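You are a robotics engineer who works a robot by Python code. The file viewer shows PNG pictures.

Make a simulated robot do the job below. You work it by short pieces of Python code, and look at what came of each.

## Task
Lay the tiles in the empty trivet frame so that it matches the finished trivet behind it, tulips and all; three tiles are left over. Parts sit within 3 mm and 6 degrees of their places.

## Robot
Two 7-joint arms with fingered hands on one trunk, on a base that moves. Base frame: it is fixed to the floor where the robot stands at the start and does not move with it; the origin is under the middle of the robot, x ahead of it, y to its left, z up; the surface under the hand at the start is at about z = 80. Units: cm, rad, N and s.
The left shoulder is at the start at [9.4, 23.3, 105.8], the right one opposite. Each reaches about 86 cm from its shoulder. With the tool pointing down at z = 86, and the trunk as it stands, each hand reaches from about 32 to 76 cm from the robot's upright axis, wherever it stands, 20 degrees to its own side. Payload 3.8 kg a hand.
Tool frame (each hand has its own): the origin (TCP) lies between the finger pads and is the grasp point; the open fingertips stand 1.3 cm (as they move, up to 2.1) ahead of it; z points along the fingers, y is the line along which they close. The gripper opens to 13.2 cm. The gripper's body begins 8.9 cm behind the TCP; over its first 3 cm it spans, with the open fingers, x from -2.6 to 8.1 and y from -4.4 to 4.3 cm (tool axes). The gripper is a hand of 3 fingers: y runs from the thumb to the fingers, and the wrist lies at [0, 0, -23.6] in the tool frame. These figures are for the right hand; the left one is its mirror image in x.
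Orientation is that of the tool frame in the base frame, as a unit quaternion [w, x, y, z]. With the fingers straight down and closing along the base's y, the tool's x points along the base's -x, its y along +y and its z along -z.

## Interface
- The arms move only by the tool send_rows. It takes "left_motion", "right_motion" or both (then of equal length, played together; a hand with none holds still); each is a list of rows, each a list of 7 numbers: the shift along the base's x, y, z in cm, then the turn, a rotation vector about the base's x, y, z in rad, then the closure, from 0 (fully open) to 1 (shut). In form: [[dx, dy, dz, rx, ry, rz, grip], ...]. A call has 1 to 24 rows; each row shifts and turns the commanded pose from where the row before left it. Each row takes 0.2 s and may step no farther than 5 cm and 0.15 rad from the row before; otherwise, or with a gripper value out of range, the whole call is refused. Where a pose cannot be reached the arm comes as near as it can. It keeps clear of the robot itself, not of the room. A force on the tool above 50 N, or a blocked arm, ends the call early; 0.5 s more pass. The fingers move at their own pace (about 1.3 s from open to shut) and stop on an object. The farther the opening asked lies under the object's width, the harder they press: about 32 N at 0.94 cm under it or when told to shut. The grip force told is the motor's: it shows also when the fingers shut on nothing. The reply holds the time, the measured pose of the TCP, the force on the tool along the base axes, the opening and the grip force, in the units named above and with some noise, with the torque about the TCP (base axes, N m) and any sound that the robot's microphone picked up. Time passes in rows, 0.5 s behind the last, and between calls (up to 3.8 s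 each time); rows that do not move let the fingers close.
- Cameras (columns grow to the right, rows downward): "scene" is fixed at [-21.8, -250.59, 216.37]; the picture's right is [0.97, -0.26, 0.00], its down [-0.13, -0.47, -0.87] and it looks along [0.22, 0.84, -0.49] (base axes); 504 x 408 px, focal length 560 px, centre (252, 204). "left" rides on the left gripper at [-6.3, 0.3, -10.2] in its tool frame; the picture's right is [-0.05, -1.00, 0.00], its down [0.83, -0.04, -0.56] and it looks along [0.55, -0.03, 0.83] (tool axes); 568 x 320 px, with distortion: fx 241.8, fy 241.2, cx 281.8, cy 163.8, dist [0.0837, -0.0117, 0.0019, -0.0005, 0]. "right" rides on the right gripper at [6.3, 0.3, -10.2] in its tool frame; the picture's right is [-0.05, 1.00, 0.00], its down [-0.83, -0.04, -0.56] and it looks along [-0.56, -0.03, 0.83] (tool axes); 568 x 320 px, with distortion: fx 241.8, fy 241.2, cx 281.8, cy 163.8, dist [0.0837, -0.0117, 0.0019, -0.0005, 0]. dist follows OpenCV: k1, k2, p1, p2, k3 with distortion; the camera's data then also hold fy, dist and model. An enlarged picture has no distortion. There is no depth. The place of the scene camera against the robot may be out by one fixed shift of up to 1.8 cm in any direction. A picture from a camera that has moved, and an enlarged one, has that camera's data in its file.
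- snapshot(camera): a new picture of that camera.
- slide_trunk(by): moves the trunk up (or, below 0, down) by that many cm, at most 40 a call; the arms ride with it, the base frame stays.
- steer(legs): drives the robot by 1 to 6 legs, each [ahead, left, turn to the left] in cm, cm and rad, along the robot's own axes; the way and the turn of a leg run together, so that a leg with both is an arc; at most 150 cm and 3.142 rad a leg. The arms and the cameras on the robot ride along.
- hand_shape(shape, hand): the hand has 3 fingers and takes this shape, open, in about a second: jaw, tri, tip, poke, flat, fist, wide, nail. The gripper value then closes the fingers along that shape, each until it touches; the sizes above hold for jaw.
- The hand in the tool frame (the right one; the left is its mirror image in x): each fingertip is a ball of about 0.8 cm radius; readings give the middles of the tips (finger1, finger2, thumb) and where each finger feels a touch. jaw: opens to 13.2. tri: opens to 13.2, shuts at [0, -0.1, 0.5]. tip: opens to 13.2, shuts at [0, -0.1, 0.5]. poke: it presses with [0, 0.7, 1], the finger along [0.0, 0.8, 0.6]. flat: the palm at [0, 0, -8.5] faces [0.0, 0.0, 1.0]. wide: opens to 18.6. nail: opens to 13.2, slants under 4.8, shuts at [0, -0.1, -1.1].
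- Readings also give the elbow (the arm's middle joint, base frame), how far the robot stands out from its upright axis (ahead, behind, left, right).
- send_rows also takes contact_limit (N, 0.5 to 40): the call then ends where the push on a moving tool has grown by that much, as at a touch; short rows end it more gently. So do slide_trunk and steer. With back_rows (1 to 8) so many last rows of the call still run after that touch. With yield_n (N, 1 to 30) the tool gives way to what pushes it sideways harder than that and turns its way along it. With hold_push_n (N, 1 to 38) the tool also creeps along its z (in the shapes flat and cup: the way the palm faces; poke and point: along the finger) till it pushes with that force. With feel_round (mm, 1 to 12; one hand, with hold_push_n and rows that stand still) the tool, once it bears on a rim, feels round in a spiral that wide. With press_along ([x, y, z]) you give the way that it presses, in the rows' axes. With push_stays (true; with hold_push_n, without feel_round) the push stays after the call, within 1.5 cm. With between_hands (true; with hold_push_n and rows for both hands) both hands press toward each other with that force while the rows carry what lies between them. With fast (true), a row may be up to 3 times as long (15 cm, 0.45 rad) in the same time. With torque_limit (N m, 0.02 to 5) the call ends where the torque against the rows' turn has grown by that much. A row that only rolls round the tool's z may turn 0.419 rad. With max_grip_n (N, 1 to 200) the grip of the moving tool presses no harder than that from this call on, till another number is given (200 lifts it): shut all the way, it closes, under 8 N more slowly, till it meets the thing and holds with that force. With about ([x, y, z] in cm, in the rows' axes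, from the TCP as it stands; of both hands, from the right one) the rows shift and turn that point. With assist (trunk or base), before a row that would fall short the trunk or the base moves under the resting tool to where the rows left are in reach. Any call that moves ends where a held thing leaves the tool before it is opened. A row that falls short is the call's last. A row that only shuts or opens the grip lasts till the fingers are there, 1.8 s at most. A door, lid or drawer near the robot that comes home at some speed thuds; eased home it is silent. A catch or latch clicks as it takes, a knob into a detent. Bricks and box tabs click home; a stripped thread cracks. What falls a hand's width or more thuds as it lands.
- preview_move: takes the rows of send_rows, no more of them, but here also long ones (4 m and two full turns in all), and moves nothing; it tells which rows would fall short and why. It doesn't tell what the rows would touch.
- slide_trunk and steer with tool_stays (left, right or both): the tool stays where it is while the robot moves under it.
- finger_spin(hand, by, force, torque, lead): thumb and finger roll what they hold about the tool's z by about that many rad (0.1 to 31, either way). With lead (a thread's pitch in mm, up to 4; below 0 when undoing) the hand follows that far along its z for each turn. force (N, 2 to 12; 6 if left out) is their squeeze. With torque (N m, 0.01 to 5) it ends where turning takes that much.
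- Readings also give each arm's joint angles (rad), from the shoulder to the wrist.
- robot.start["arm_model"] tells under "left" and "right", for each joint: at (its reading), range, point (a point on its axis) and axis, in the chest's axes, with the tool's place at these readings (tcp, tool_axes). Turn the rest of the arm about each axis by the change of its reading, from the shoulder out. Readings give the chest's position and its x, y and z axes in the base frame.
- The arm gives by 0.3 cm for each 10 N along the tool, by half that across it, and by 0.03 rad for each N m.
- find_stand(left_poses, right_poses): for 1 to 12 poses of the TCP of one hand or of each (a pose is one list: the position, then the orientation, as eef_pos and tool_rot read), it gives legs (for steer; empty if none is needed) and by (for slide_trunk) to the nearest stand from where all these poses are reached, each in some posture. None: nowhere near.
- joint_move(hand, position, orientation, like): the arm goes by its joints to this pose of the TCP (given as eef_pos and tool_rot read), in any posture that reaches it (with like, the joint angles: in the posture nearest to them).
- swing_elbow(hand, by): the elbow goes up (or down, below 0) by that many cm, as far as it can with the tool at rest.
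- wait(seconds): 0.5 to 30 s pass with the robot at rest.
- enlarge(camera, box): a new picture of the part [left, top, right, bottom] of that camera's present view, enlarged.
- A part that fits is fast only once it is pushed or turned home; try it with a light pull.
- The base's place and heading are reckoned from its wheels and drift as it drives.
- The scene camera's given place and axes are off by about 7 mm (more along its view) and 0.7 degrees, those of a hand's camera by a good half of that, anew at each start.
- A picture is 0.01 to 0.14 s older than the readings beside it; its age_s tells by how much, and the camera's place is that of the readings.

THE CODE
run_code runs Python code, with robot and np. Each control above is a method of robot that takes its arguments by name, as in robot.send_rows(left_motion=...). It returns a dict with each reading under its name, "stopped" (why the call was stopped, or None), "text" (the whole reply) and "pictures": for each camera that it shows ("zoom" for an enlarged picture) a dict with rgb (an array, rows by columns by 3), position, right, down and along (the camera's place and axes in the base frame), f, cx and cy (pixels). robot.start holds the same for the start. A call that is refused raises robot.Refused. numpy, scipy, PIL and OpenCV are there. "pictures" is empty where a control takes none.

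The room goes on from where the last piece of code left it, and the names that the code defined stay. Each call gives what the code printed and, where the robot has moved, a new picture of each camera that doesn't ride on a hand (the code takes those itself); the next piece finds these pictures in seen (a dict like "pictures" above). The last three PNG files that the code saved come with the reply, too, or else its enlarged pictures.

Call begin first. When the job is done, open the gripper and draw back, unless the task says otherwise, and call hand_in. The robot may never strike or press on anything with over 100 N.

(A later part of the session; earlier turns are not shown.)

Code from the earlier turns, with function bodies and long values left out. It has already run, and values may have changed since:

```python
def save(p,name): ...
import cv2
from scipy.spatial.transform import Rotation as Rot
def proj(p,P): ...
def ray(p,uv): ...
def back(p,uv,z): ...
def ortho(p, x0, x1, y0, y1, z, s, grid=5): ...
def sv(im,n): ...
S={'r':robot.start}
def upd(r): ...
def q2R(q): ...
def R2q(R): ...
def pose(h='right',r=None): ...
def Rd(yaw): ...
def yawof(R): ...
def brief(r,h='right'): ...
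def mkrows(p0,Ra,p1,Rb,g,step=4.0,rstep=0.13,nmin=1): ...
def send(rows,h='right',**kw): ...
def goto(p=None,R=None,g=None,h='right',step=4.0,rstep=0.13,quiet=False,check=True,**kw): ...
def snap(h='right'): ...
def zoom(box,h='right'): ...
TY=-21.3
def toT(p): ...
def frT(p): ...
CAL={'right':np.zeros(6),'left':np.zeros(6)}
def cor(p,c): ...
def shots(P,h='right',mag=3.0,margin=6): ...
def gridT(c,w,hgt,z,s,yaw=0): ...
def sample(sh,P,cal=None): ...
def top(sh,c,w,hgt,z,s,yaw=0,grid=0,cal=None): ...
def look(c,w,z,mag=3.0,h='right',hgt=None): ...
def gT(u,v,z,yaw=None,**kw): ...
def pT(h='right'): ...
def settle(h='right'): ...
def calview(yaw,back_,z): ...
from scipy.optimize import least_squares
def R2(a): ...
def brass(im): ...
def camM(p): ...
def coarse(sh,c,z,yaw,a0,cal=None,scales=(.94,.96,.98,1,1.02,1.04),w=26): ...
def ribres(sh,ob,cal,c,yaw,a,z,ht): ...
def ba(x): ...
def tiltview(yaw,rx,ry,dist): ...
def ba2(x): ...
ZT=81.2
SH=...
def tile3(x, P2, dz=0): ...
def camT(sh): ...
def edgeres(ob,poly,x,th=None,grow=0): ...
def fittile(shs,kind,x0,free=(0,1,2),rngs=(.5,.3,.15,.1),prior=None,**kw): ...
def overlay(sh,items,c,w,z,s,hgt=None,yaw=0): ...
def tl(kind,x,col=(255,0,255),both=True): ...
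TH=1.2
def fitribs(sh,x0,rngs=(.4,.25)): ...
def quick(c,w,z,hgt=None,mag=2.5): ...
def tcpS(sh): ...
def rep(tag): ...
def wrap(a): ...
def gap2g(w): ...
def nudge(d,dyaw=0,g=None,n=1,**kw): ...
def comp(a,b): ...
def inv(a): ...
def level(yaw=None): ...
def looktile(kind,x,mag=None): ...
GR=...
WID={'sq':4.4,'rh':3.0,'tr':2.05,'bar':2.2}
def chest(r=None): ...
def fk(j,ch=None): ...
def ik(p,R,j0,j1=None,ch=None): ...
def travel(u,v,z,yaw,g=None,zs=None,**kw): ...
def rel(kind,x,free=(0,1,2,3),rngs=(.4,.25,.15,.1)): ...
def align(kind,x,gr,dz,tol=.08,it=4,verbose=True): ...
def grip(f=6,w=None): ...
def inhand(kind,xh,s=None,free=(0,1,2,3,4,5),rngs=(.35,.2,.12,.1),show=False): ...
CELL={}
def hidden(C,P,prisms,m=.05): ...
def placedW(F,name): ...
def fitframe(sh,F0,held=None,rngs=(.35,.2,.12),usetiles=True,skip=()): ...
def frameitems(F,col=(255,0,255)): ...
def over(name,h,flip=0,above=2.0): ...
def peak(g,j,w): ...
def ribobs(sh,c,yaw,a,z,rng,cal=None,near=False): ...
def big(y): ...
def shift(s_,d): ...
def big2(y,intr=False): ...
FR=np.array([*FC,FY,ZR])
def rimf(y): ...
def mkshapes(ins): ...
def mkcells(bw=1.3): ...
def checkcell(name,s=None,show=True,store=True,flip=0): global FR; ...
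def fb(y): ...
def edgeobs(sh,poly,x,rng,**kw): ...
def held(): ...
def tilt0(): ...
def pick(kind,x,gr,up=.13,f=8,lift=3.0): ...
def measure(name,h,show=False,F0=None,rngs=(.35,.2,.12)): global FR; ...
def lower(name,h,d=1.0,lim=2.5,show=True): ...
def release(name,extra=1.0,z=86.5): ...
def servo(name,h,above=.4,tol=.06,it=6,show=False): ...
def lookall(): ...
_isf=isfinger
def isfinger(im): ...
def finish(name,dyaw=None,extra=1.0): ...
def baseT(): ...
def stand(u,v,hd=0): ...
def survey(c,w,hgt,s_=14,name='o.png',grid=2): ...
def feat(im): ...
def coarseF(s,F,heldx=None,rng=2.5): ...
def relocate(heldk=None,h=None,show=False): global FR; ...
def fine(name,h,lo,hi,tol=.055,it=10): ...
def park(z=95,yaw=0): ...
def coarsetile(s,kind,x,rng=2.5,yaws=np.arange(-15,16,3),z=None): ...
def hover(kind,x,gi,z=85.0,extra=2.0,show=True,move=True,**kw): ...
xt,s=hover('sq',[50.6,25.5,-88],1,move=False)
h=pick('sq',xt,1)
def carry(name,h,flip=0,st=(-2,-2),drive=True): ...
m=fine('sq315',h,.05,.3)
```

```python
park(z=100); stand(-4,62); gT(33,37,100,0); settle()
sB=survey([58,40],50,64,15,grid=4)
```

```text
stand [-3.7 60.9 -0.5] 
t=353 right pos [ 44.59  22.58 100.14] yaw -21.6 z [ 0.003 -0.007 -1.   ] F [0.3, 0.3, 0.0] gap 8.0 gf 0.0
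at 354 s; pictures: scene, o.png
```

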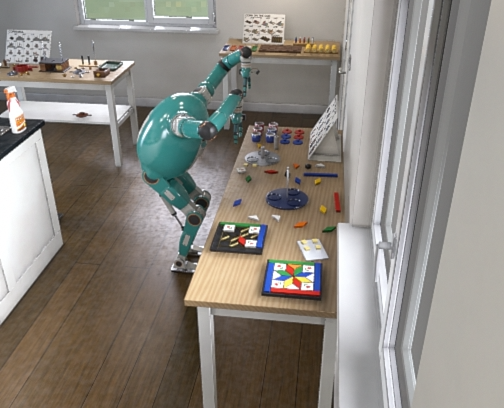

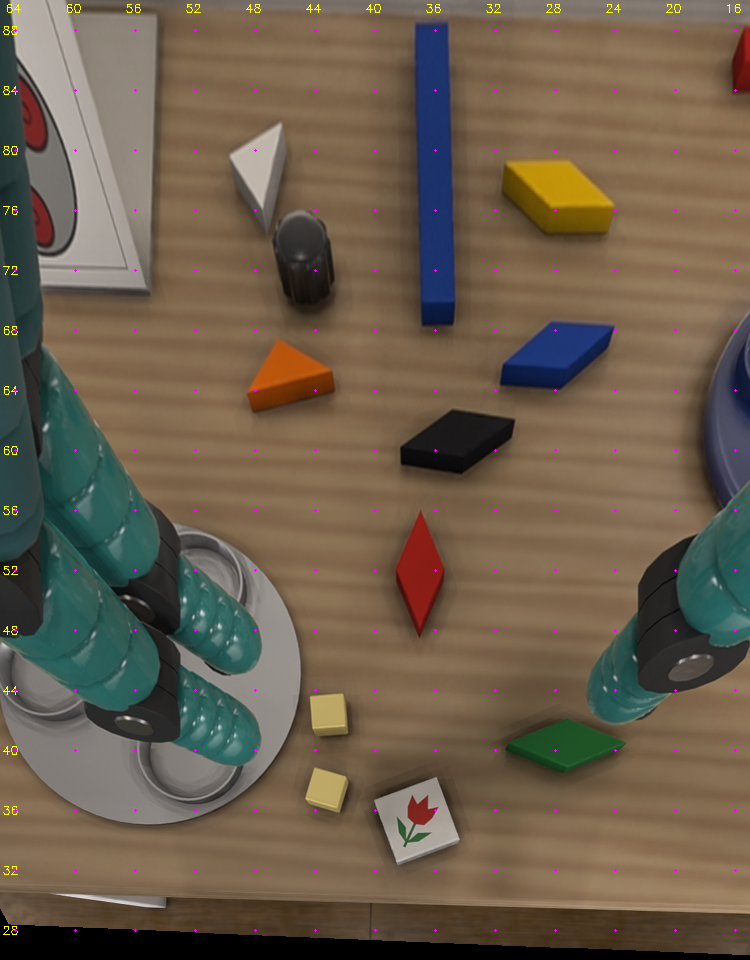

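```python
xt,s=hover('sq',[35.4,37.2,-70],2,extra=1.6); tilt0()
h=pick('sq',xt,2)
```

```text
coarse [ 35.4  37.3 -70.   81.2] 0.96 tile [ 35.45  37.29 -69.78  81.2 ] {'n': 52, 'med': 0.009, 'edges': [13, 13, 13, 13]} tcp [35.52 37.28 84.84] 109.9 tilt [ 0.002  0.005 -1.   ] J [1.576, 1.475, -0.873, 2.314, 1.689, -1.62, -2.258]
touch True [35.36 37.16 81.42] [-0.6, -0.7, 0.1] None
vision dz at touch 0.27, now 0.34 wanted [   0.    0. -180.] h0 [  0.05  -0.03 179.81  -0.34   0.     0.  ]
grip 4.03 7.8 [[1.19, 2.95, 0.52], [-1.29, 2.84, 0.54], [-0.01, -2.94, 0.37]] [[1.23, 2.21, 0.45], [-1.06, 2.17, 0.49], [0.06, -2.2, 0.38]] [-0.8, -1.5, 0.3]
lifted gap 4.04 [[1.21, 2.2, 0.51], [-1.06, 2.24, 0.45], [-0.07, -2.22, 0.38]] [0.1, 0.1, -0.2]
h [  0.08  -0.01 179.88  -0.34   0.     0.  ] {'n': 42, 'med': 0.015, 'edges': [8, 13, 7, 13]} h6 [  0.13  -0.01 179.78  -0.45  -0.19  -0.83] 0.002
at 366 s; pictures: scene, o2.png, o.png
```

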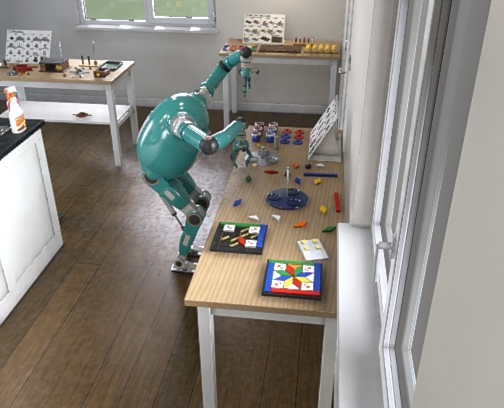

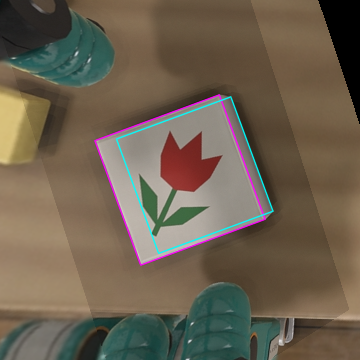

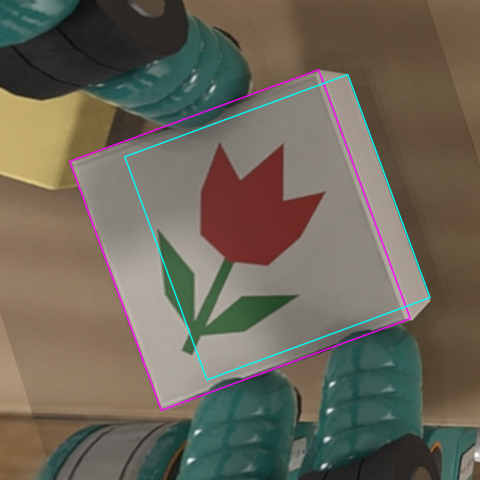

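```python
h[3]=-.38
carry('sq225',h); m=fine('sq225',h,.05,.3)
if m['ok']: finish('sq225')
```

```text
stand [-2.6 -3.5 -0.8] 
relocate [ 42.36 -32.62  -1.59  81.89] 0.39 -> [ 42.37 -32.85  -1.71  81.96] [(36, 0.015), (22, 0.002), (56, 0.021)]
 err [0.16 0.27] dyaw -0.04 above 1.87 | h [  0.11  -0.02 179.94  -0.38] z6,tilt [-0.38 -0.41 -0.03] [9, 13, 5, 13] 0.002 | F [ 42.54 -32.9   -1.81  81.98] [(37, 0.046), (21, 0.002), (49, 0.024)]
 err [ 0.07 -0.05] dyaw -0.01 above 0.37 | h [  0.11  -0.02 179.96  -0.38] z6,tilt [-0.38 -0.47 -0.05] [8, 13, 5, 11] 0.003 | F [ 42.45 -32.88  -1.66  82.  ] [(38, 0.007), (21, 0.002), (32, 0.032)]
 err [-0.05 -0.07] dyaw -0.04 above 0.16 | h [  0.11  -0.02 179.95  -0.38] z6,tilt [-0.38 -0.44 -0.03] [8, 13, 5, 9] 0.003 | F [ 42.49 -32.82  -1.78  82.08] [(37, 0.013), (21, 0.001), (27, 0.033)]
 err [-0.03 -0.08] dyaw -0.06 above 0.16 | h [  0.11  -0.02 179.97  -0.38] z6,tilt [-0.41 -0.36 -0.6 ] [8, 13, 5, 10] 0.004 | F [ 42.49 -32.83  -1.78  82.08] [(37, 0.012), (22, 0.001), (27, 0.032)]
 err [0.04 0.12] dyaw -0.03 above 0.14 | h [  0.11  -0.02 179.96  -0.38] z6,tilt [-0.4  -0.39 -0.32] [8, 13, 5, 9] 0.004 | F [ 42.57 -32.83  -1.77  81.9 ] [(39, 0.015), (20, 0.001), (28, 0.039)]
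 err [-0.02 -0.01] dyaw -0.06 above 0.11 | h [  0.11  -0.02 179.96  -0.38] z6,tilt [-0.41 -0.34 -0.56] [8, 13, 5, 10] 0.003 | F [ 42.43 -32.77  -1.7   81.91] [(40, 0.011), (22, 0.001), (32, 0.034)]
released gap 5.29 [0.4, -0.5, -0.2] []
sq225 offset [ 0.02 -0.02  0.39] {'n': 52, 'med': 0.021, 'edges': [13, 13, 13, 13]} | free: up 0.75 tilt [-0.2 -0.1] | F [ 42.4  -32.79  -1.63  81.77] [(62, 0.013), (27, 0.001), (49, 0.028)]
sq225 offset [0.03 0.01 0.89] {'n': 52, 'med': 0.021, 'edges': [13, 13, 12, 13]} | free: up 0.80 tilt [0.5 0.2] | F [ 42.4  -32.84  -1.7   82.  ] [(67, 0.009), (36, 0.008), (22, 0.019)]
at 391 s; pictures: scene, o.png
```

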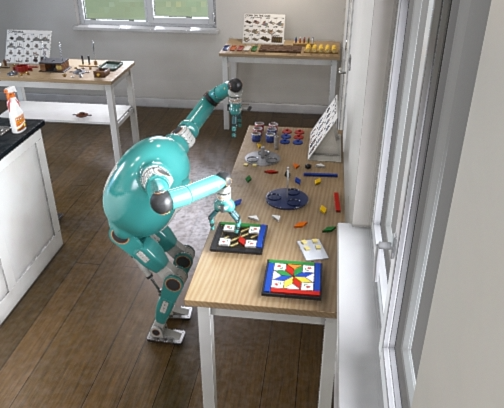

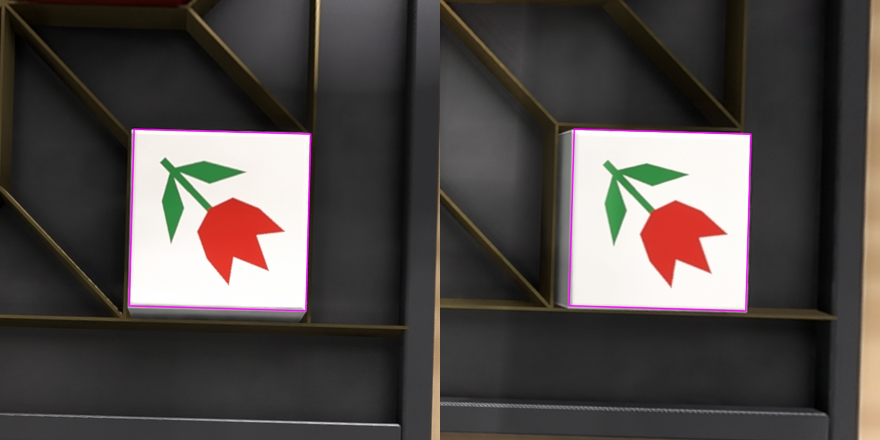

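```python
park(z=100)
z=zoom([90,130,350,341],'scene'); im=np.ascontiguousarray(z['rgb'].astype(np.uint8)); im=cv2.resize(im,None,fx=1.8,fy=1.8,interpolation=cv2.INTER_CUBIC)
b=baseT()
for u in (0,10,20,30):
    P=frT(np.array([[u,b[1]-12,zz] for zz in (0,20,40,60,80,100)],float)); uv=proj(z,P)*1.8
    cv2.polylines(im,[uv.astype(np.int32)],False,(255,255,0),1)
    for p_ in uv: cv2.circle(im,tuple(p_.astype(int).tolist()),3,(255,0,0),-1)
sv(im,'o.png'); print(b)
for nm,t_ in [('redbar',(86.3,6.8,81.5,-90)),('green rh',(82,-20,81.5,0)),('blue bar',(79,36,81.5,0)),('w tri',(78.5,47.5,81.5,0))]:
    print(nm,robot.find_stand(right_poses=[[*map(float,frT([*t_[:2],zz])),*R2q(Rd(TY+t_[3]))] for zz in (81.4,88)])['text'])
```

```text
[-2.61177971 -3.48691938 -0.81617089]
redbar legs: [[15.0, 7.5, 0.0], [0.0, 0.0, 1.047]]
by: 0.0
green rh legs: [[15.0, 0.0, 0.0], [0.0, 0.0, 0.524]]
by: 0.0
blue bar legs: [[15.0, 37.5, 0.0], [0.0, 0.0, 0.524]]
by: 0.0
w tri legs: [[15.0, 30.0, 0.0], [0.0, 0.0, 1.047]]
by: 0.0
at 396 s; pictures: scene, o.png
```

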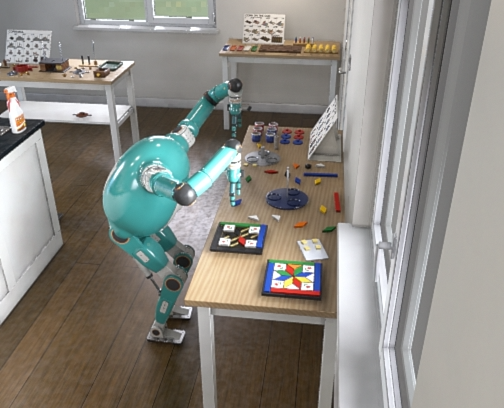

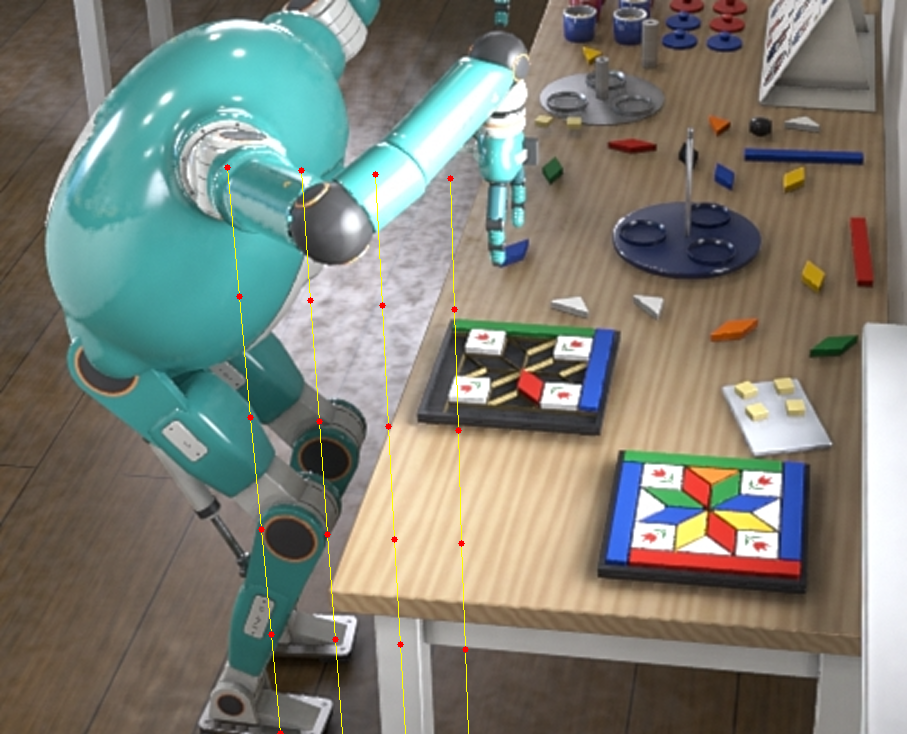

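```python
gT(55,-25,104,0,g=0); Rt=Rd(TY)*Rot.from_rotvec(np.radians([0,-25,0])); print(toT(Rt.apply([0,0,1])))
goto(None,Rt); settle(); pA=snap(); 
gT(58,-8,110,Rt); settle(); pB=snap()
gT(50,-25,104,0)
sv(cv2.resize(np.vstack([pA['rgb'],pB['rgb']]).astype(np.uint8),None,fx=1.6,fy=1.6,interpolation=cv2.INTER_CUBIC),'o.png')
```

```text
t=397 right pos [ 41.88 -43.26 104.07] yaw -21.4 z [-0.011 -0.004 -1.   ] F [0.1, -1.2, 0.9] gap 13.23 gf 0.1  
[ 0.42261826 -0.         -0.90630779]
t=398 right pos [ 42.11 -43.13 103.98] yaw -21.1 z [ 0.4   -0.154 -0.903] F [-0.1, 0.1, 0.1] gap 13.23 gf 0.1  
t=400 right pos [ 51.3  -28.84 109.85] yaw -21.4 z [ 0.392 -0.155 -0.907] F [0.0, 0.4, 0.3] gap 13.23 gf 0.1  
t=402 right pos [ 37.24 -41.35 104.26] yaw -21.6 z [-0.006  0.001 -1.   ] F [-0.4, 0.3, 0.2] gap 13.23 gf 0.0
at 402 s; pictures: scene, o.png
```

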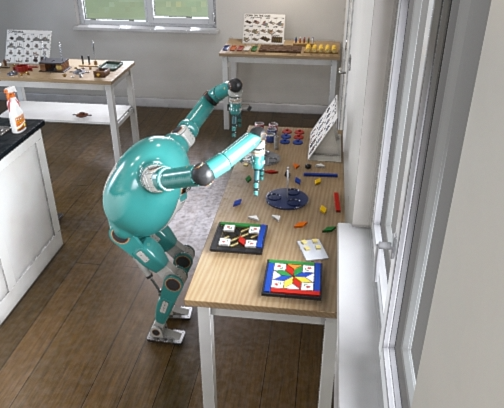

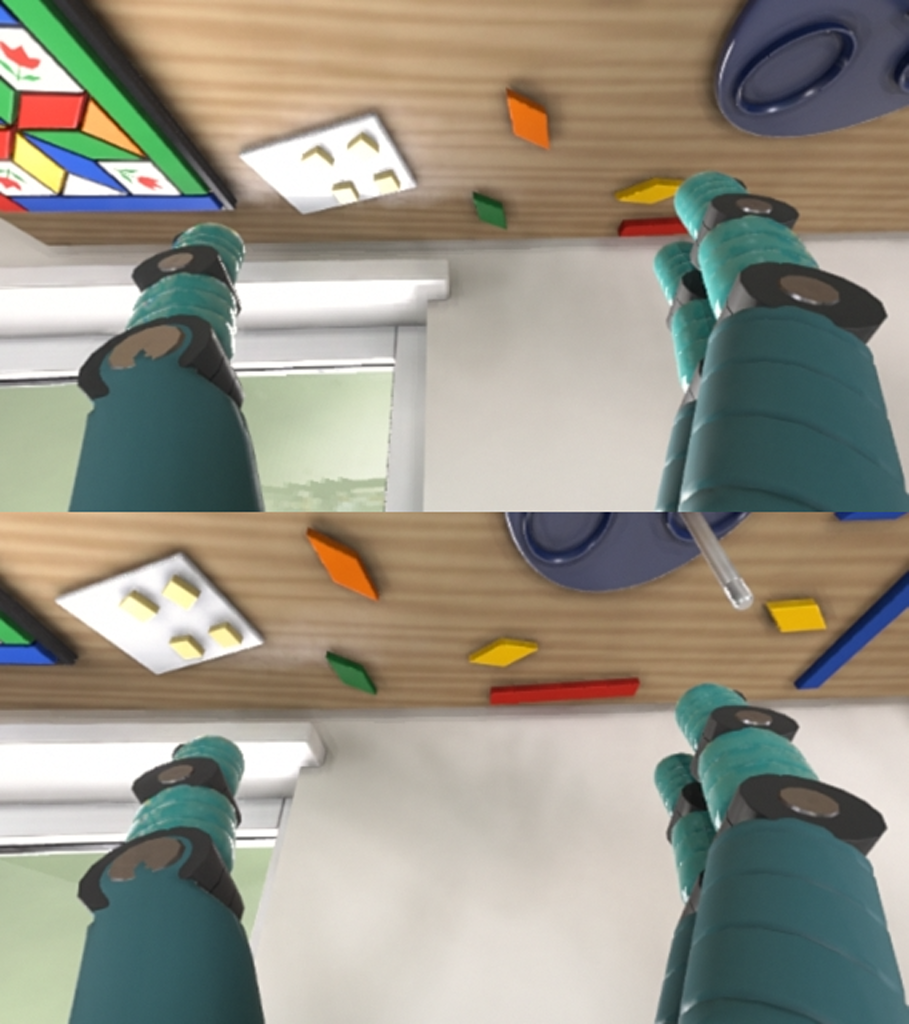

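```python
def tri(obs_):
    Am=np.zeros((3,3)); b=np.zeros(3)
    for p,uv in obs_:
        d=ray(p,uv); d=d/np.linalg.norm(d); M=np.eye(3)-np.outer(d,d); Am+=M; b+=M@p['position']
    X=np.linalg.solve(Am,b); return toT(X).round(1),[np.round(proj(p,X)-uv,1) for p,uv in obs_]
a=cor(pA,CAL['right']); b=cor(pB,CAL['right'])
def A_(x,y): return (a,np.array([x,y])/1.6)
def B_(x,y): return (b,np.array([x,y-512])/1.6)
print('sill front lower',tri([A_(447,259),B_(308,723)]))
print('sill front upper',tri([A_(447,279),B_(308,741)]))
print('sill at wall',tri([A_(449,298),B_(324,765)]))
print('wall reveal',tri([A_(427,301),B_(300,768)]))
print('table edge',toT(back(a,np.array([500,240])/1.6,80)),toT(back(b,np.array([560,712-512])/1.6,80)))
print('green',toT(back(a,np.array([490,211])/1.6,ZT)),toT(back(b,np.array([351,673-512])/1.6,ZT)))
print('red ends',toT(back(b,np.array([490,699-512])/1.6,ZT)),toT(back(b,np.array([639,689-512])/1.6,ZT)))
d=toT(ray(b,np.array([743,603-512])/1.6)); c=toT(b['position']); t=(61.5-c[0])/d[0]; print('post top',c+d*t)
```

```text
sill front lower (array([ 85.3, -26.4,  85.6]), [array([-0.1,  0.2]), array([ 0.1, -0.2])])
sill front upper (array([ 86.3, -26.5,  87.7]), [array([ 0.2, -0.4]), array([-0.2,  0.4])])
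sill at wall (array([ 92.1, -26.4,  87.5]), [array([ 0.2, -0.4]), array([-0.2,  0.4])])
wall reveal (array([ 91.8, -29.4,  88. ]), [array([ 0.1, -0.3]), array([-0.1,  0.3])])
table edge [ 89.70338786 -19.15566308  80.        ] [91.54731388  6.44777367 80.        ]
green [ 81.63816878 -21.05869068  81.2       ] [ 81.56066887 -20.76613394  81.2       ]
red ends [86.92793967 -3.79704884 81.2       ] [86.26417646 14.99033448 81.2       ]
post top [61.5         6.11365221 98.70852788]
at 402 s; pictures: none, as the robot has not moved
```

```python
POST=np.array([61.6,6.6]); POSTZ=98.8
def segdist(a,b):
    best=1e9
    for f in np.linspace(0,1,25):
        p=a+(b-a)*f; best=min(best,np.hypot(np.linalg.norm(p[:2]-POST),max(0,p[2]-POSTZ)))
    return best
def armclear():
    j=np.array(S['r']['right_joint angles']); P,M,pts=fk(j); pts=toT(pts); P=toT(P)
    print('elbow',pts[3].round(0),'wrist',pts[5].round(0),'post dist: forearm %.1f hand %.1f'%(segdist(pts[3],pts[5]),segdist(pts[5],P)),'J',j)
def tuck(z=104,yaw=0,g=None):
    b=baseT(); p=b[:2]+R2(b[2])@[36,-38]; travel(p[0],p[1],z,yaw+b[2],g=g,zs=z)
tuck(g=gap2g(5)); stand(-2.6,-2,35); stand(7,-2,35); armclear(); print(pT())
z=zoom([110,100,360,302],'scene'); save(z,'o.png')
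```

```text
stand [-2.9 -2.1 35.1] 
stand [ 7.5 -1.9 34.5] 
elbow [ 50. -38. 115.] wrist [ 58. -12. 128.] post dist: forearm 34.7 hand 19.9 J [ 2.281  1.941 -1.178  2.049  2.096 -1.944 -0.836]
(array([ 58.44202407, -12.14014097, 103.96      ]), np.float64(34.73987126075812))
at 409 s; pictures: scene, o.png
```

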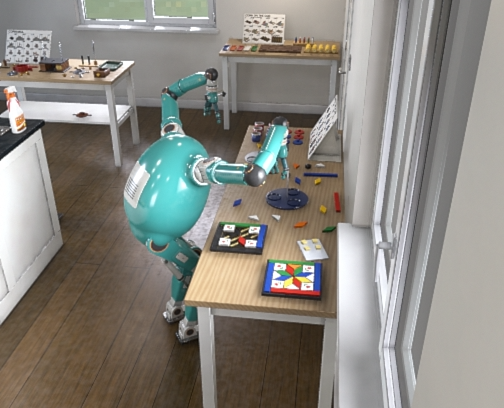

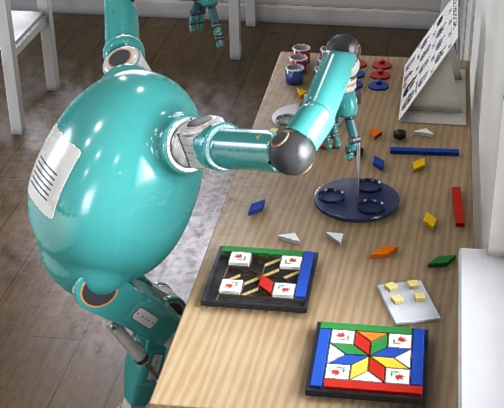

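```python
gT(74,-10,94,0); settle(); armclear()
s=survey([81,-4],44,22,22,grid=2)
```

```text
t=410 right pos [ 65.28 -36.39  93.93] yaw -21.1 z [-0.003  0.005 -1.   ] F [0.4, 0.2, 0.0] gap 5.09 gf 0.2  
elbow [ 55. -33. 114.] wrist [ 74. -10. 118.] post dist: forearm 28.2 hand 21.0 J [ 2.012  1.724 -1.321  1.595  1.822 -1.682 -0.611]
at 411 s; pictures: scene, o.png
```

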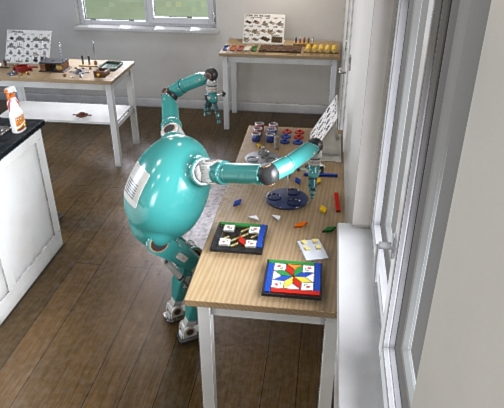

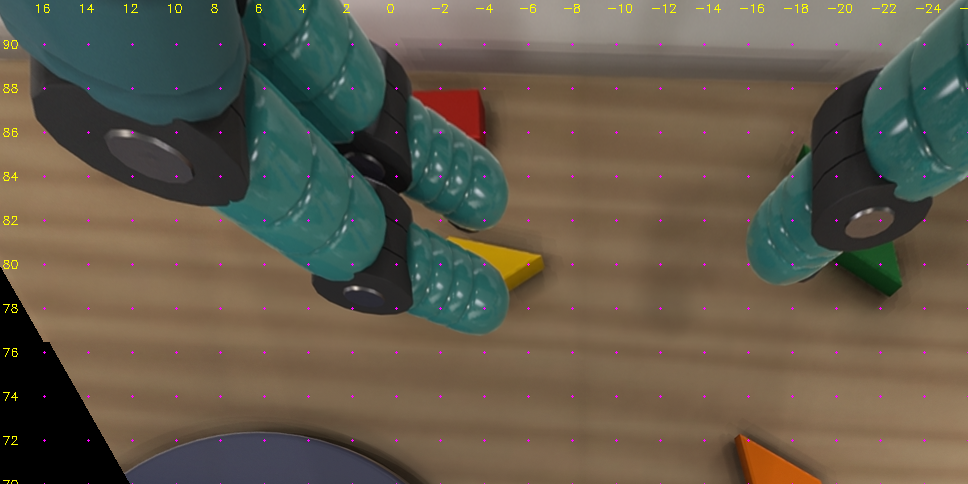

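```python
xt,s=hover('rh',[79.7,-2.7,-78.4],1,extra=1.6); tilt0(); armclear()
h=pick('rh',xt,1,f=6)
```

```text
coarse [ 80.03  -2.77 -78.4   81.2 ] 0.96 tile [ 80.03  -2.73 -79.16  81.2 ] {'n': 48, 'med': 0.005, 'edges': [12, 12, 12, 12]} tcp [79.61 -3.31 85.02] -100.7 tilt [-0.002  0.001 -1.   ] J [1.965, 1.433, -1.485, 1.304, 1.787, -1.48, 1.096]
elbow [ 59. -25. 111.] wrist [ 80.  -3. 109.] post dist: forearm 22.4 hand 20.5 J [ 1.965  1.433 -1.485  1.304  1.787 -1.48   1.096]
touch True [79.68 -3.45 81.36] [0.5, -0.2, 0.6] [None, [-1.31, 3.06, 1.38], None]
vision dz at touch 0.72, now 0.35 wanted [-0.45  0.   22.5 ] h0 [-0.55  0.07 22.42 -0.35  0.    0.  ]
grip 2.6 5.3 [[1.2, 2.24, 0.52], [-1.13, 2.01, 0.47], [0.02, -2.02, 0.33]] [[1.25, 1.67, 0.43], None, [0.51, -1.31, 0.4]] [-0.2, -0.2, -0.1]
lifted gap 1.09 None [0.0, 0.3, 1.3]
h [-0.41  0.31 21.69 -0.35  0.    0.  ] {'n': 9, 'med': 0.015, 'edges': [1, 1, 5, 0]} h6 [-1.61  0.35 11.61 -0.36  0.01  0.25] 0.01
at 424 s; pictures: scene, o2.png, o.png
```

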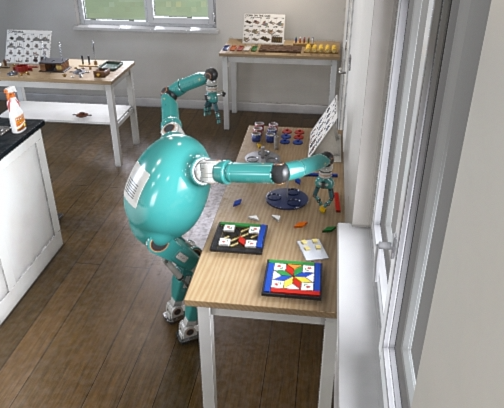

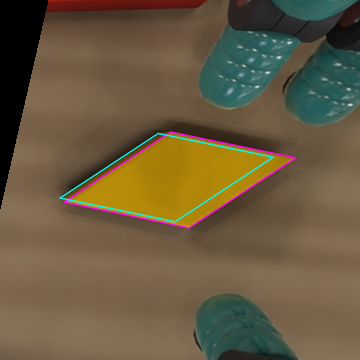

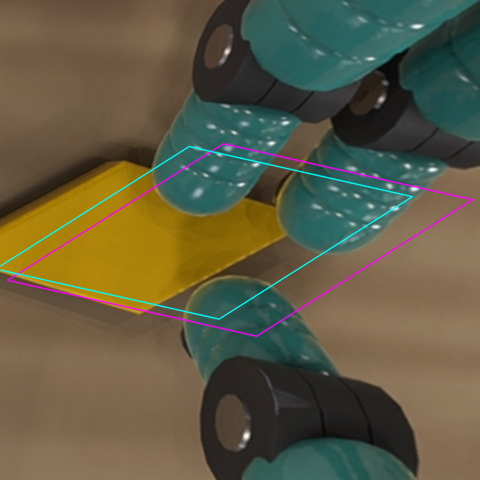

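```python
nudge([0,0,0],g=gap2g(4.8))
xt,s=hover('rh',xt,1,extra=1.8,z=84.3)
gr=GR['rh'][1]; hp=comp(xt,gr); gT(hp[0],hp[1],82.3,hp[2]); settle()
x,info,P,y,s=rel('rh',xt,free=(0,1,2)); print(x,info,P)
x4,info,ob=fittile(s,'rh',x,free=(0,1,2,3),rngs=(.4,.25,.15,.1)); print(x4,info)
x5,info,_=fittile(s,'rh',x,free=(0,1,2,3),rngs=(.12,.1),neartop=True); print(x5,info)
print([(o[0],bool(o[1]),round(float(r_),2)) for o,r_ in zip(ob,edgeres(ob,SH['rh'],x))][::3])
sv(np.hstack([overlay(s,tl('rh',x),x[:2],9,ZT,60),top(s,x[:2],9,9,ZT,60)]),'o.png')
```

```text
coarse [ 79.85  -2.71 -85.16  81.2 ] 0.93 tile [ 79.79  -2.66 -84.18  81.2 ] {'n': 48, 'med': 0.012, 'edges': [12, 12, 12, 12]} tcp [79.99 -3.35 84.26] -101.8 tilt [-0.002  0.001 -1.   ] J [1.93, 1.419, -1.459, 1.283, 1.775, -1.475, 1.103]
t=426 right pos [ 73.26 -31.82  82.44] yaw -127.9 z [ 0.003 -0.01  -1.   ] F [-0.7, 0.1, -0.2] gap 4.61 gf 0.0  
[ 79.71354452  -2.54253381 -84.50154214  81.2       ] {'n': 48, 'med': 0.004, 'edges': [11, 12, 12, 12]} [79.65138087 -3.10266921 82.3806778 ]
[ 79.59041616  -2.94201442 -82.71705931  80.74371233] {'n': 48, 'med': 0.023, 'edges': [10, 8, 9, 11]}
[ 79.73481263  -2.525577   -84.33197061  81.2746894 ] {'n': 48, 'med': 0.002, 'edges': [12, 12, 12, 12]}
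[(0, False, 0.03), (0, False, 0.05), (0, False, -0.02), (0, False, -0.02), (1, True, -0.25), (1, True, -0.26), (1, True, -0.26), (1, True, -0.26), (2, False, 0.0), (2, False, 0.0), (2, False, 0.0), (2, False, -0.0), (3, False, 0.01), (3, False, 0.01), (3, False, 0.01), (3, False, -0.02)]
at 427 s; pictures: scene, o2.png, o.png
```

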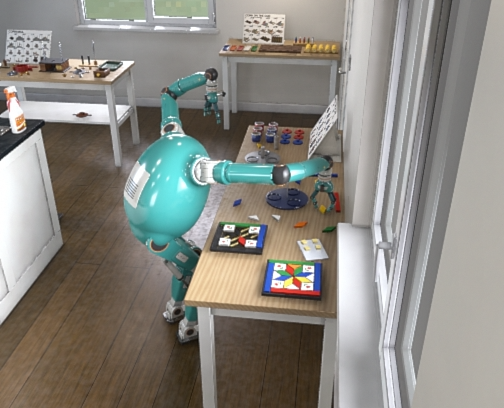

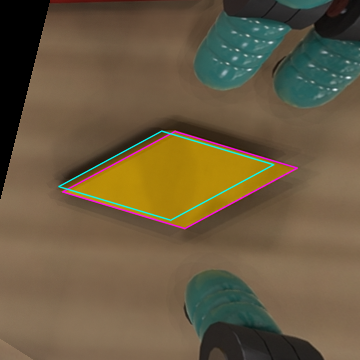

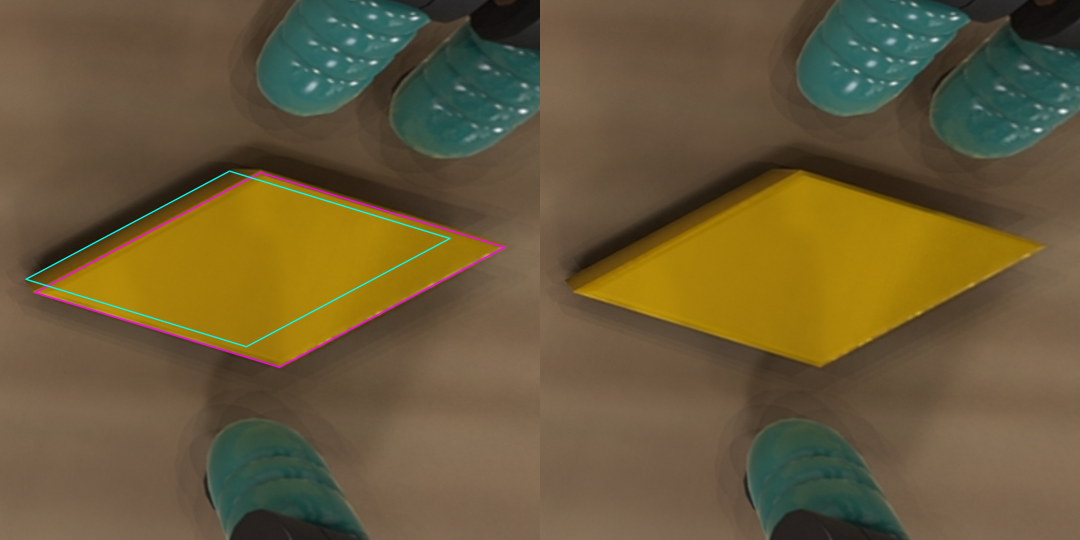

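```python
GR['rh']=[(*(R2(a)@[x0,0]),a) for a,x0 in [(22.5,-.38),(-22.5,.38),(202.5,-.38),(157.5,.38)]]
def held():
    r=S['r']
    if r['right_finger_gap']<1.3: raise RuntimeError('LOST TILE gap %s'%r['right_finger_gap'])
def relz(kind,x,dz):
    """tile pose with its top dz under the TCP; also the free-height estimate"""
    s=looktile(kind,x); P,y,R=tcpS(s); x=np.array([*x[:3],P[2]-dz])
    x,info,_=fittile(s,kind,x,rngs=(.3,.2,.12,.1)); x4,i4,_=fittile(s,kind,x,free=(0,1,2,3),rngs=(.12,.1),neartop=True)
    return x,info,P,y,s,P[2]-x4[3]
def pick(kind,x,gr,up=.12,f=8,lift=3.0,tolx=.1):
    gr=GR[kind][gr] if np.isscalar(gr) else gr
    x=np.array([*x[:3],ZT])
    for k,(dz,tol) in enumerate([(1.9,.25),(.75,.1),(.75,.1)]):
        x,info,P,y,s=rel(kind,x,free=(0,1,2),rngs=(.3,.2,.12,.1)); hp=comp(x,gr); d=np.array([hp[0]-P[0],hp[1]-P[1],ZT+dz-P[2]]); dy=wrap(hp[2]-y)
        if np.abs(d[:2]).max()>tol or abs(d[2])>.2 or abs(dy)>1: nudge(d,dy,n=max(1,int(np.ceil(max(np.linalg.norm(d)/1.0,abs(dy)/6)))))
    r=nudge([0,0,-1.2],n=10,contact_limit=2.0)
    if r['stopped'] and pT()[0][2]>ZT+.5 and not r.get('right_touch'): r=nudge([0,0,-.8],n=8,contact_limit=2.5)
    print('touch',bool(r['stopped']),pT()[0].round(2),r['right_ft_force'],r.get('right_touch'))
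    if not r['stopped'] or pT()[0][2]>ZT+.7: raise RuntimeError('odd touch')
    x,info,P,y,s,za=relz(kind,x,.2); dz=.2; zup=up
    for k in range(4):
        hp=comp(x,gr); d=np.array([hp[0]-P[0],hp[1]-P[1]]); dl=R2(-y)@d
        if k and abs(dl[0])<tolx and abs(dl[1])<.2 and zup==0: break
        if abs(dl[0])<tolx*.6 and abs(dl[1])<.15: d=d*0
        nudge([*d,zup]); x,info,P,y,s,zb=relz(kind,x,dz+zup); dz=float(np.clip(.2+zb-za,.2,.55)); x,info,_=fittile(s,kind,[*x[:3],P[2]-dz],rngs=(.15,.1))
        zup=.3-dz if dz>.38 else 0
    h=np.array([*comp(inv([P[0],P[1],y]),x),-dz,0,0]); h[2]=wrap(h[2]); print('za %.2f zb %.2f'%(za,zb),'wanted',inv(gr).round(2),'h0',h.round(2),info)
    r=grip(f); g0=r['right_finger_gap']; nudge([0,0,.6],n=3); held(); r=nudge([0,0,lift-.6],n=3); held(); print('lifted gap',r['right_finger_gap'],r.get('right_touch'))
    if r['right_finger_gap']<g0-.5: raise RuntimeError('slipping')
    h2,xx,info,s=inhand(kind,h,free=(0,1,2),show=True); h6,_,info6,_=inhand(kind,h2,s,rngs=(.12,.1)); print('h',h2.round(2),info,'h6',h6.round(2),info6['med'])
    return h2
level(); h=pick('rh',x,1,f=6)
```

```text
touch True [79.55 -3.1  81.54] [-0.1, -0.3, 0.9] None
za 0.41 zb 0.31 wanted [-0.38  0.   22.5 ] h0 [-0.36 -0.05 21.75 -0.2   0.    0.  ] {'n': 35, 'med': 0.006, 'edges': [7, 12, 11, 0]}
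grip 2.65 6.5 [[1.24, 2.21, 0.53], [-1.12, 2.36, 0.49], [-0.01, -2.16, 0.35]] [[1.04, 1.66, 0.52], [-1.19, 1.6, 0.52], [0.05, -1.45, 0.44]] [-0.2, 0.9, -0.7]
lifted gap 2.5 [[1.1, 1.73, 0.54], [-1.2, 1.69, 0.46], [0.06, -1.4, 0.4]]
h [-0.4   0.15 22.75 -0.2   0.    0.  ] {'n': 31, 'med': 0.006, 'edges': [4, 12, 9, 0]} h6 [-0.4   0.1  23.98 -0.53  2.31 -5.73] 0.007
at 435 s; pictures: scene, o.png
```

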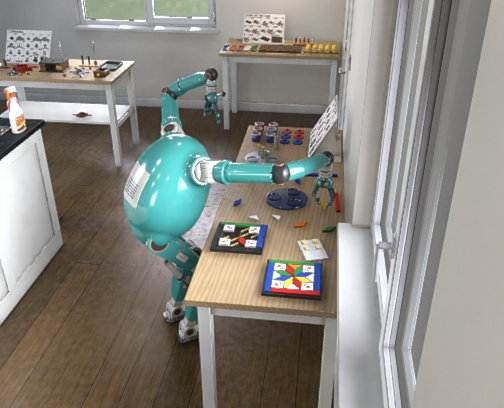

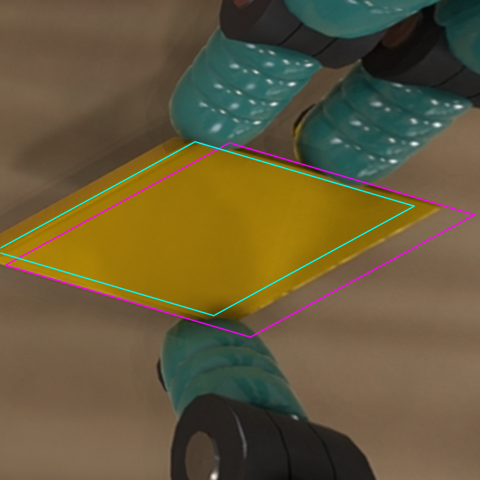

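```python
def farmask(ob,poly,x):
    E=np.roll(poly,-1,0)-poly; E=E/np.linalg.norm(E,axis=1)[:,None]; N=np.stack([E[:,1],-E[:,0]],1)@R2(x[2]).T
    return np.array([(not o[1]) and (N[o[0]]@-o[3][:2])/-o[3][2]<.06 for o in ob]),N
def fittile(shs,kind,x0,free=(0,1,2),rngs=(.5,.3,.15,.1),prior=None,**kw):
    if isinstance(shs,dict): shs=[shs]
    poly=SH[kind]; x=np.array(x0,float); free=list(free); xi=x.copy()
    sg=np.array([3,3,30,.3,4,4.])[:len(x)] if prior is None else np.array(prior,float)
    for rng in rngs:
        ob=sum([edgeobs(s,poly,x,rng,**kw) for s in shs],[]); fm,N=farmask(ob,poly,x); use=ob; w=np.ones(len(ob))
        if len(free)==3 and fm.sum():
            Nn=N[[o[0] for o,k in zip(ob,fm) if k]]
            if np.linalg.eigvalsh(Nn.T@Nn)[0]>1.2: w=np.where(fm,1,0.02 if rng>.13 else .4)
        def fn(y):
            xx=x.copy(); xx[free]=y; return np.concatenate([edgeres(ob,poly,xx)*w,((xx-xi)/sg)[free]*.03])
        f=least_squares(fn,x[free],loss='cauchy',f_scale=max(.025,rng/6)); x[free]=f.x
    res=edgeres(ob,poly,x); 
    return x,dict(n=len(ob),med=round(float(np.median(abs(res))),3),edges=[int(sum(1 for o,r_ in zip(ob,res) if o[0]==i and abs(r_)<.05)) for i in range(len(poly))]),ob
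held(); h=np.array([-.75,.15,22.7,-.28,0,0])
h,xx,info,s=inhand('rh',h,free=(0,1,2),show=True); h6,_,info6,_=inhand('rh',h,s,rngs=(.12,.1)); print('h',h.round(2),info,'h6',h6.round(2),info6)
```

```text
h [-0.81  0.15 23.16 -0.28  0.    0.  ] {'n': 45, 'med': 0.04, 'edges': [3, 12, 11, 12]} h6 [-0.74  0.12 22.82 -0.46 -2.13  0.16] {'n': 47, 'med': 0.004, 'edges': [7, 12, 11, 12]}
at 435 s; pictures: o.png
```

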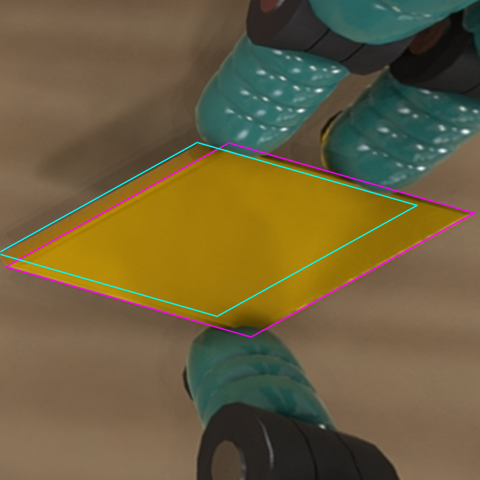

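```python
def setdown(kind,extra=1.8):
    p=pT()[0]
    if p[2]>82.6: nudge([0,0,82.4-p[2]],n=max(2,int((p[2]-82.4)/.8)))
    r=nudge([0,0,-1.4],n=12,contact_limit=2.5); print('down',bool(r['stopped']),pT()[0].round(2),r['right_finger_gap'])
    send([[0,0,0,0,0,0,gap2g(WID[kind]+extra)]]*4); nudge([0,0,2.5],n=3)
setdown('rh'); xt,s=hover('rh',xx,1,move=False,show=False); tilt0(); h=pick('rh',xt,1,f=6)
```

```text
down True [79.61 -3.17 81.6 ] 2.51
coarse [ 79.83  -2.54 -83.46  81.2 ] 0.94 tile [ 79.85  -2.55 -83.09  81.2 ] {'n': 48, 'med': 0.015, 'edges': [12, 12, 12, 12]} tcp [79.62 -3.19 84.07] -106.6 tilt [-0.006  0.001 -1.   ] J [1.895, 1.422, -1.408, 1.299, 1.756, -1.487, 1.199]
touch True [79.95 -2.66 81.44] [0.5, -0.1, 0.1] None
za 0.28 zb 0.41 wanted [-0.38  0.   22.5 ] h0 [-0.33  0.01 22.32 -0.33  0.    0.  ] {'n': 48, 'med': 0.005, 'edges': [7, 12, 12, 12]}
grip 2.44 5.7 [[1.21, 2.14, 0.54], [-1.21, 2.13, 0.6], [0.09, -2.23, 0.35]] [[0.77, 1.61, 0.44], [-1.11, 1.45, 0.56], [-0.04, -1.47, 0.49]] [-0.8, -0.6, -0.6]
lifted gap 2.46 [[0.85, 1.54, 0.49], [-1.16, 1.48, 0.53], [-0.06, -1.44, 0.45]]
h [-0.31  0.07 20.9  -0.33  0.    0.  ] {'n': 45, 'med': 0.028, 'edges': [9, 12, 10, 8]} h6 [-0.33  0.07 21.05 -0.44 -3.5  -2.19] 0.004
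at 448 s; pictures: scene, o.png
```

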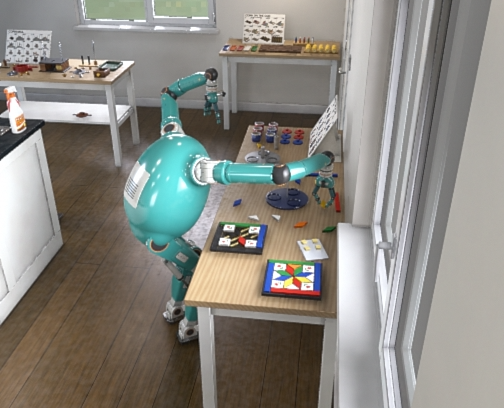

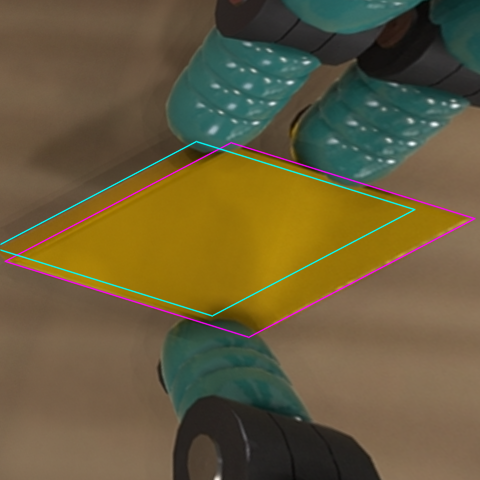

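```python
GR['rh']=[(*(R2(a)@[x0,0]),a) for a,x0 in [(22.5,-.44),(-22.5,.54),(202.5,-.44),(157.5,.54)]]
setdown('rh'); xt,s=hover('rh',xt,1,move=False,show=False); tilt0(); h=pick('rh',xt,1,f=6,up=.08,tolx=.08)
```

```text
down True [79.85 -2.86 81.55] 2.5
coarse [ 79.78  -2.72 -86.09  81.2 ] 0.94 tile [ 79.79  -2.62 -85.12  81.2 ] {'n': 48, 'med': 0.004, 'edges': [12, 12, 12, 12]} tcp [79.69 -2.84 83.93] -105.8 tilt [-0.005  0.002 -1.   ] J [1.869, 1.405, -1.361, 1.283, 1.735, -1.504, 1.187]
touch True [79.7  -3.08 81.51] [-0.1, 0.0, -0.1] [None, [-1.55, 3.19, 1.56], None]
za 0.26 zb 0.37 wanted [-0.54  0.   22.5 ] h0 [-0.46  0.   22.65 -0.31  0.    0.  ] {'n': 48, 'med': 0.005, 'edges': [6, 12, 12, 12]}
grip 2.59 6.3 [[1.24, 2.02, 0.44], [-1.18, 1.96, 0.58], [-0.03, -2.27, 0.46]] [[0.98, 1.39, 0.47], [-1.11, 1.37, 0.6], [-0.02, -1.73, 0.4]] [0.1, 0.4, -0.3]
lifted gap 2.59 [[0.97, 1.42, 0.5], [-1.06, 1.3, 0.6], [0.01, -1.71, 0.42]]
h [-0.45 -0.14 21.85 -0.31  0.    0.  ] {'n': 46, 'med': 0.012, 'edges': [6, 12, 9, 12]} h6 [-0.42 -0.17 22.3  -0.46  0.44 -2.46] 0.005
at 462 s; pictures: scene, o.png
```

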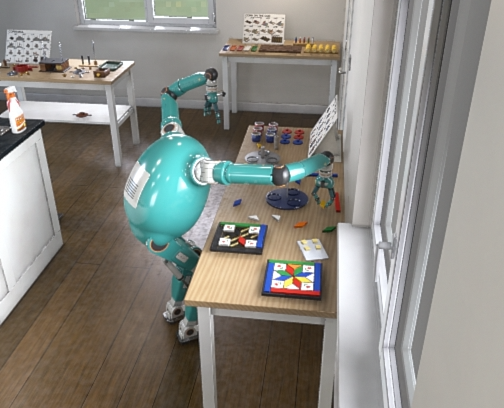

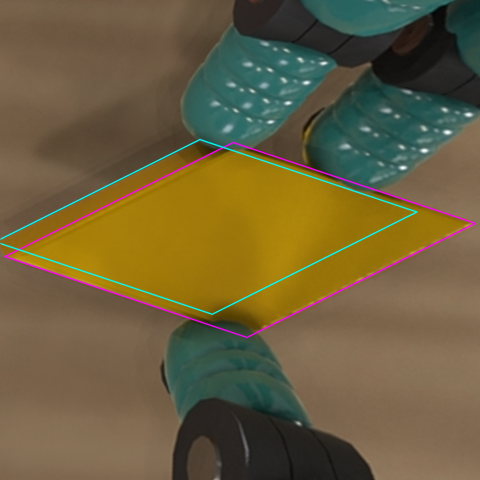

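```python
def home(z=92):
    p,y=pT(); b=baseT(); gT(p[0],p[1],z,None,quiet=True)
    if p[0]>74: gT(74,min(p[1],-10) if p[1]<15 else p[1],z,None,quiet=True)
    t_=b[:2]+R2(b[2])@[36,-38]; gT(t_[0],t_[1],z,None,quiet=True)
    stand(-2,b[1],b[2]); stand(-2,b[1],0)
h[3]=-.36
home(); held()
carry('rh247',h,flip=180); m=fine('rh247',h,.05,.3)
if m['ok']: finish('rh247')
```

```text
stand [-2.3 -1.6 34.7] 
stand [-1.9 -2.4  0.4] 
relocate [ 42.75 -32.73  -1.71  81.91] 0.35 -> [ 42.55 -32.86  -1.88  81.89] [(43, 0.012), (40, 0.004), (69, 0.058)]
 err [ 0.12 -0.03] dyaw -0.01 above 2.02 | h [-0.4  -0.08 21.72 -0.36] z6,tilt [-0.38 -0.88 -1.83] [4, 12, 10, 11] 0.004 | F [ 42.56 -32.78  -1.91  81.89] [(50, 0.019), (33, 0.005), (72, 0.03)]
 err [-0.04 -0.1 ] dyaw 0.08 above 0.61 | h [-0.4  -0.07 21.64 -0.36] z6,tilt [-0.38  0.5  -0.29] [6, 12, 10, 12] 0.001 | F [ 42.57 -32.85  -1.8   82.04] [(51, 0.012), (26, 0.006), (73, 0.033)]
 err [-0.1 -0.1] dyaw -0.05 above 0.53 | h [-0.35 -0.   21.71 -0.36] z6,tilt [-0.33  1.03  1.23] [4, 14, 10, 12] 0.009 | F [ 42.63 -32.72  -1.82  81.91] [(51, 0.016), (25, 0.01), (70, 0.032)]
 err [-0.1  -0.05] dyaw 0.55 above 0.44 | h [-0.32 -0.01 21.14 -0.36] z6,tilt [-0.34 -1.01  0.45] [7, 13, 10, 12] 0.008 | F [ 42.65 -32.76  -1.85  81.89] [(51, 0.009), (25, 0.007), (72, 0.038)]
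 err [-0.13 -0.03] dyaw 0.19 above 0.38 | h [-0.3   0.03 21.11 -0.36] z6,tilt [-0.32 -1.57  0.73] [7, 16, 10, 12] 0.01 | F [ 42.61 -32.9   -1.84  81.98] [(52, 0.011), (23, 0.009), (71, 0.036)]
 err [-0.12 -0.04] dyaw 0.23 above 0.36 | h [-0.3   0.03 21.08 -0.36] z6,tilt [-0.29 -5.51 -2.52] [6, 16, 10, 12] 0.012 | F [ 42.61 -32.82  -1.77  81.94] [(52, 0.015), (23, 0.006), (69, 0.031)]
 err [-0.11 -0.02] dyaw 0.33 above 0.32 | h [-0.29  0.03 20.98 -0.36] z6,tilt [-0.26 -6.5  -2.36] [8, 15, 10, 12] 0.014 | F [ 42.63 -32.95  -1.78  82.01] [(51, 0.009), (24, 0.007), (69, 0.035)]
 err [-0.13 -0.02] dyaw 0.40 above 0.30 | h [-0.28  0.04 20.96 -0.36] z6,tilt [-0.25 -6.8  -2.38] [6, 15, 10, 12] 0.013 | F [ 42.55 -32.89  -1.8   81.97] [(51, 0.013), (25, 0.007), (65, 0.029)]
 err [-0.08 -0.  ] dyaw 0.55 above 0.27 | h [-0.27  0.04 20.94 -0.36] z6,tilt [-0.25 -6.94 -2.41] [6, 12, 10, 12] 0.013 | F [ 42.57 -32.85  -1.77  81.9 ] [(50, 0.013), (26, 0.009), (75, 0.033)]
 err [-0.08 -0.04] dyaw -0.28 above 0.27 | h [-0.25  0.03 21.26 -0.36] z6,tilt [-0.24 -5.43 -3.85] [8, 15, 10, 12] 0.012 | F [ 42.66 -32.73  -1.64  81.91] [(50, 0.013), (24, 0.007), (65, 0.033)]
Traceback (most recent call last):
  File "code72", line 9, in <module>
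    carry('rh247',h,flip=180); m=fine('rh247',h,.05,.3)
                                 ~~~~^^^^^^^^^^^^^^^^^^
  File "code54", line 6, in fine
    if np.abs(hh[:2]-h[:2]).max()>.2 or abs(hh[2]-h[2])>3: raise RuntimeError('tile moved in the hand')
                                                           ^^^^^^^^^^^^^^^^^^^^^^^^^^^^^^^^^^^^^^^^^^^^
RuntimeError: tile moved in the hand
at 482 s; pictures: scene, 1872_zoom.png, 1873_zoom.png, 1874_zoom.png
```

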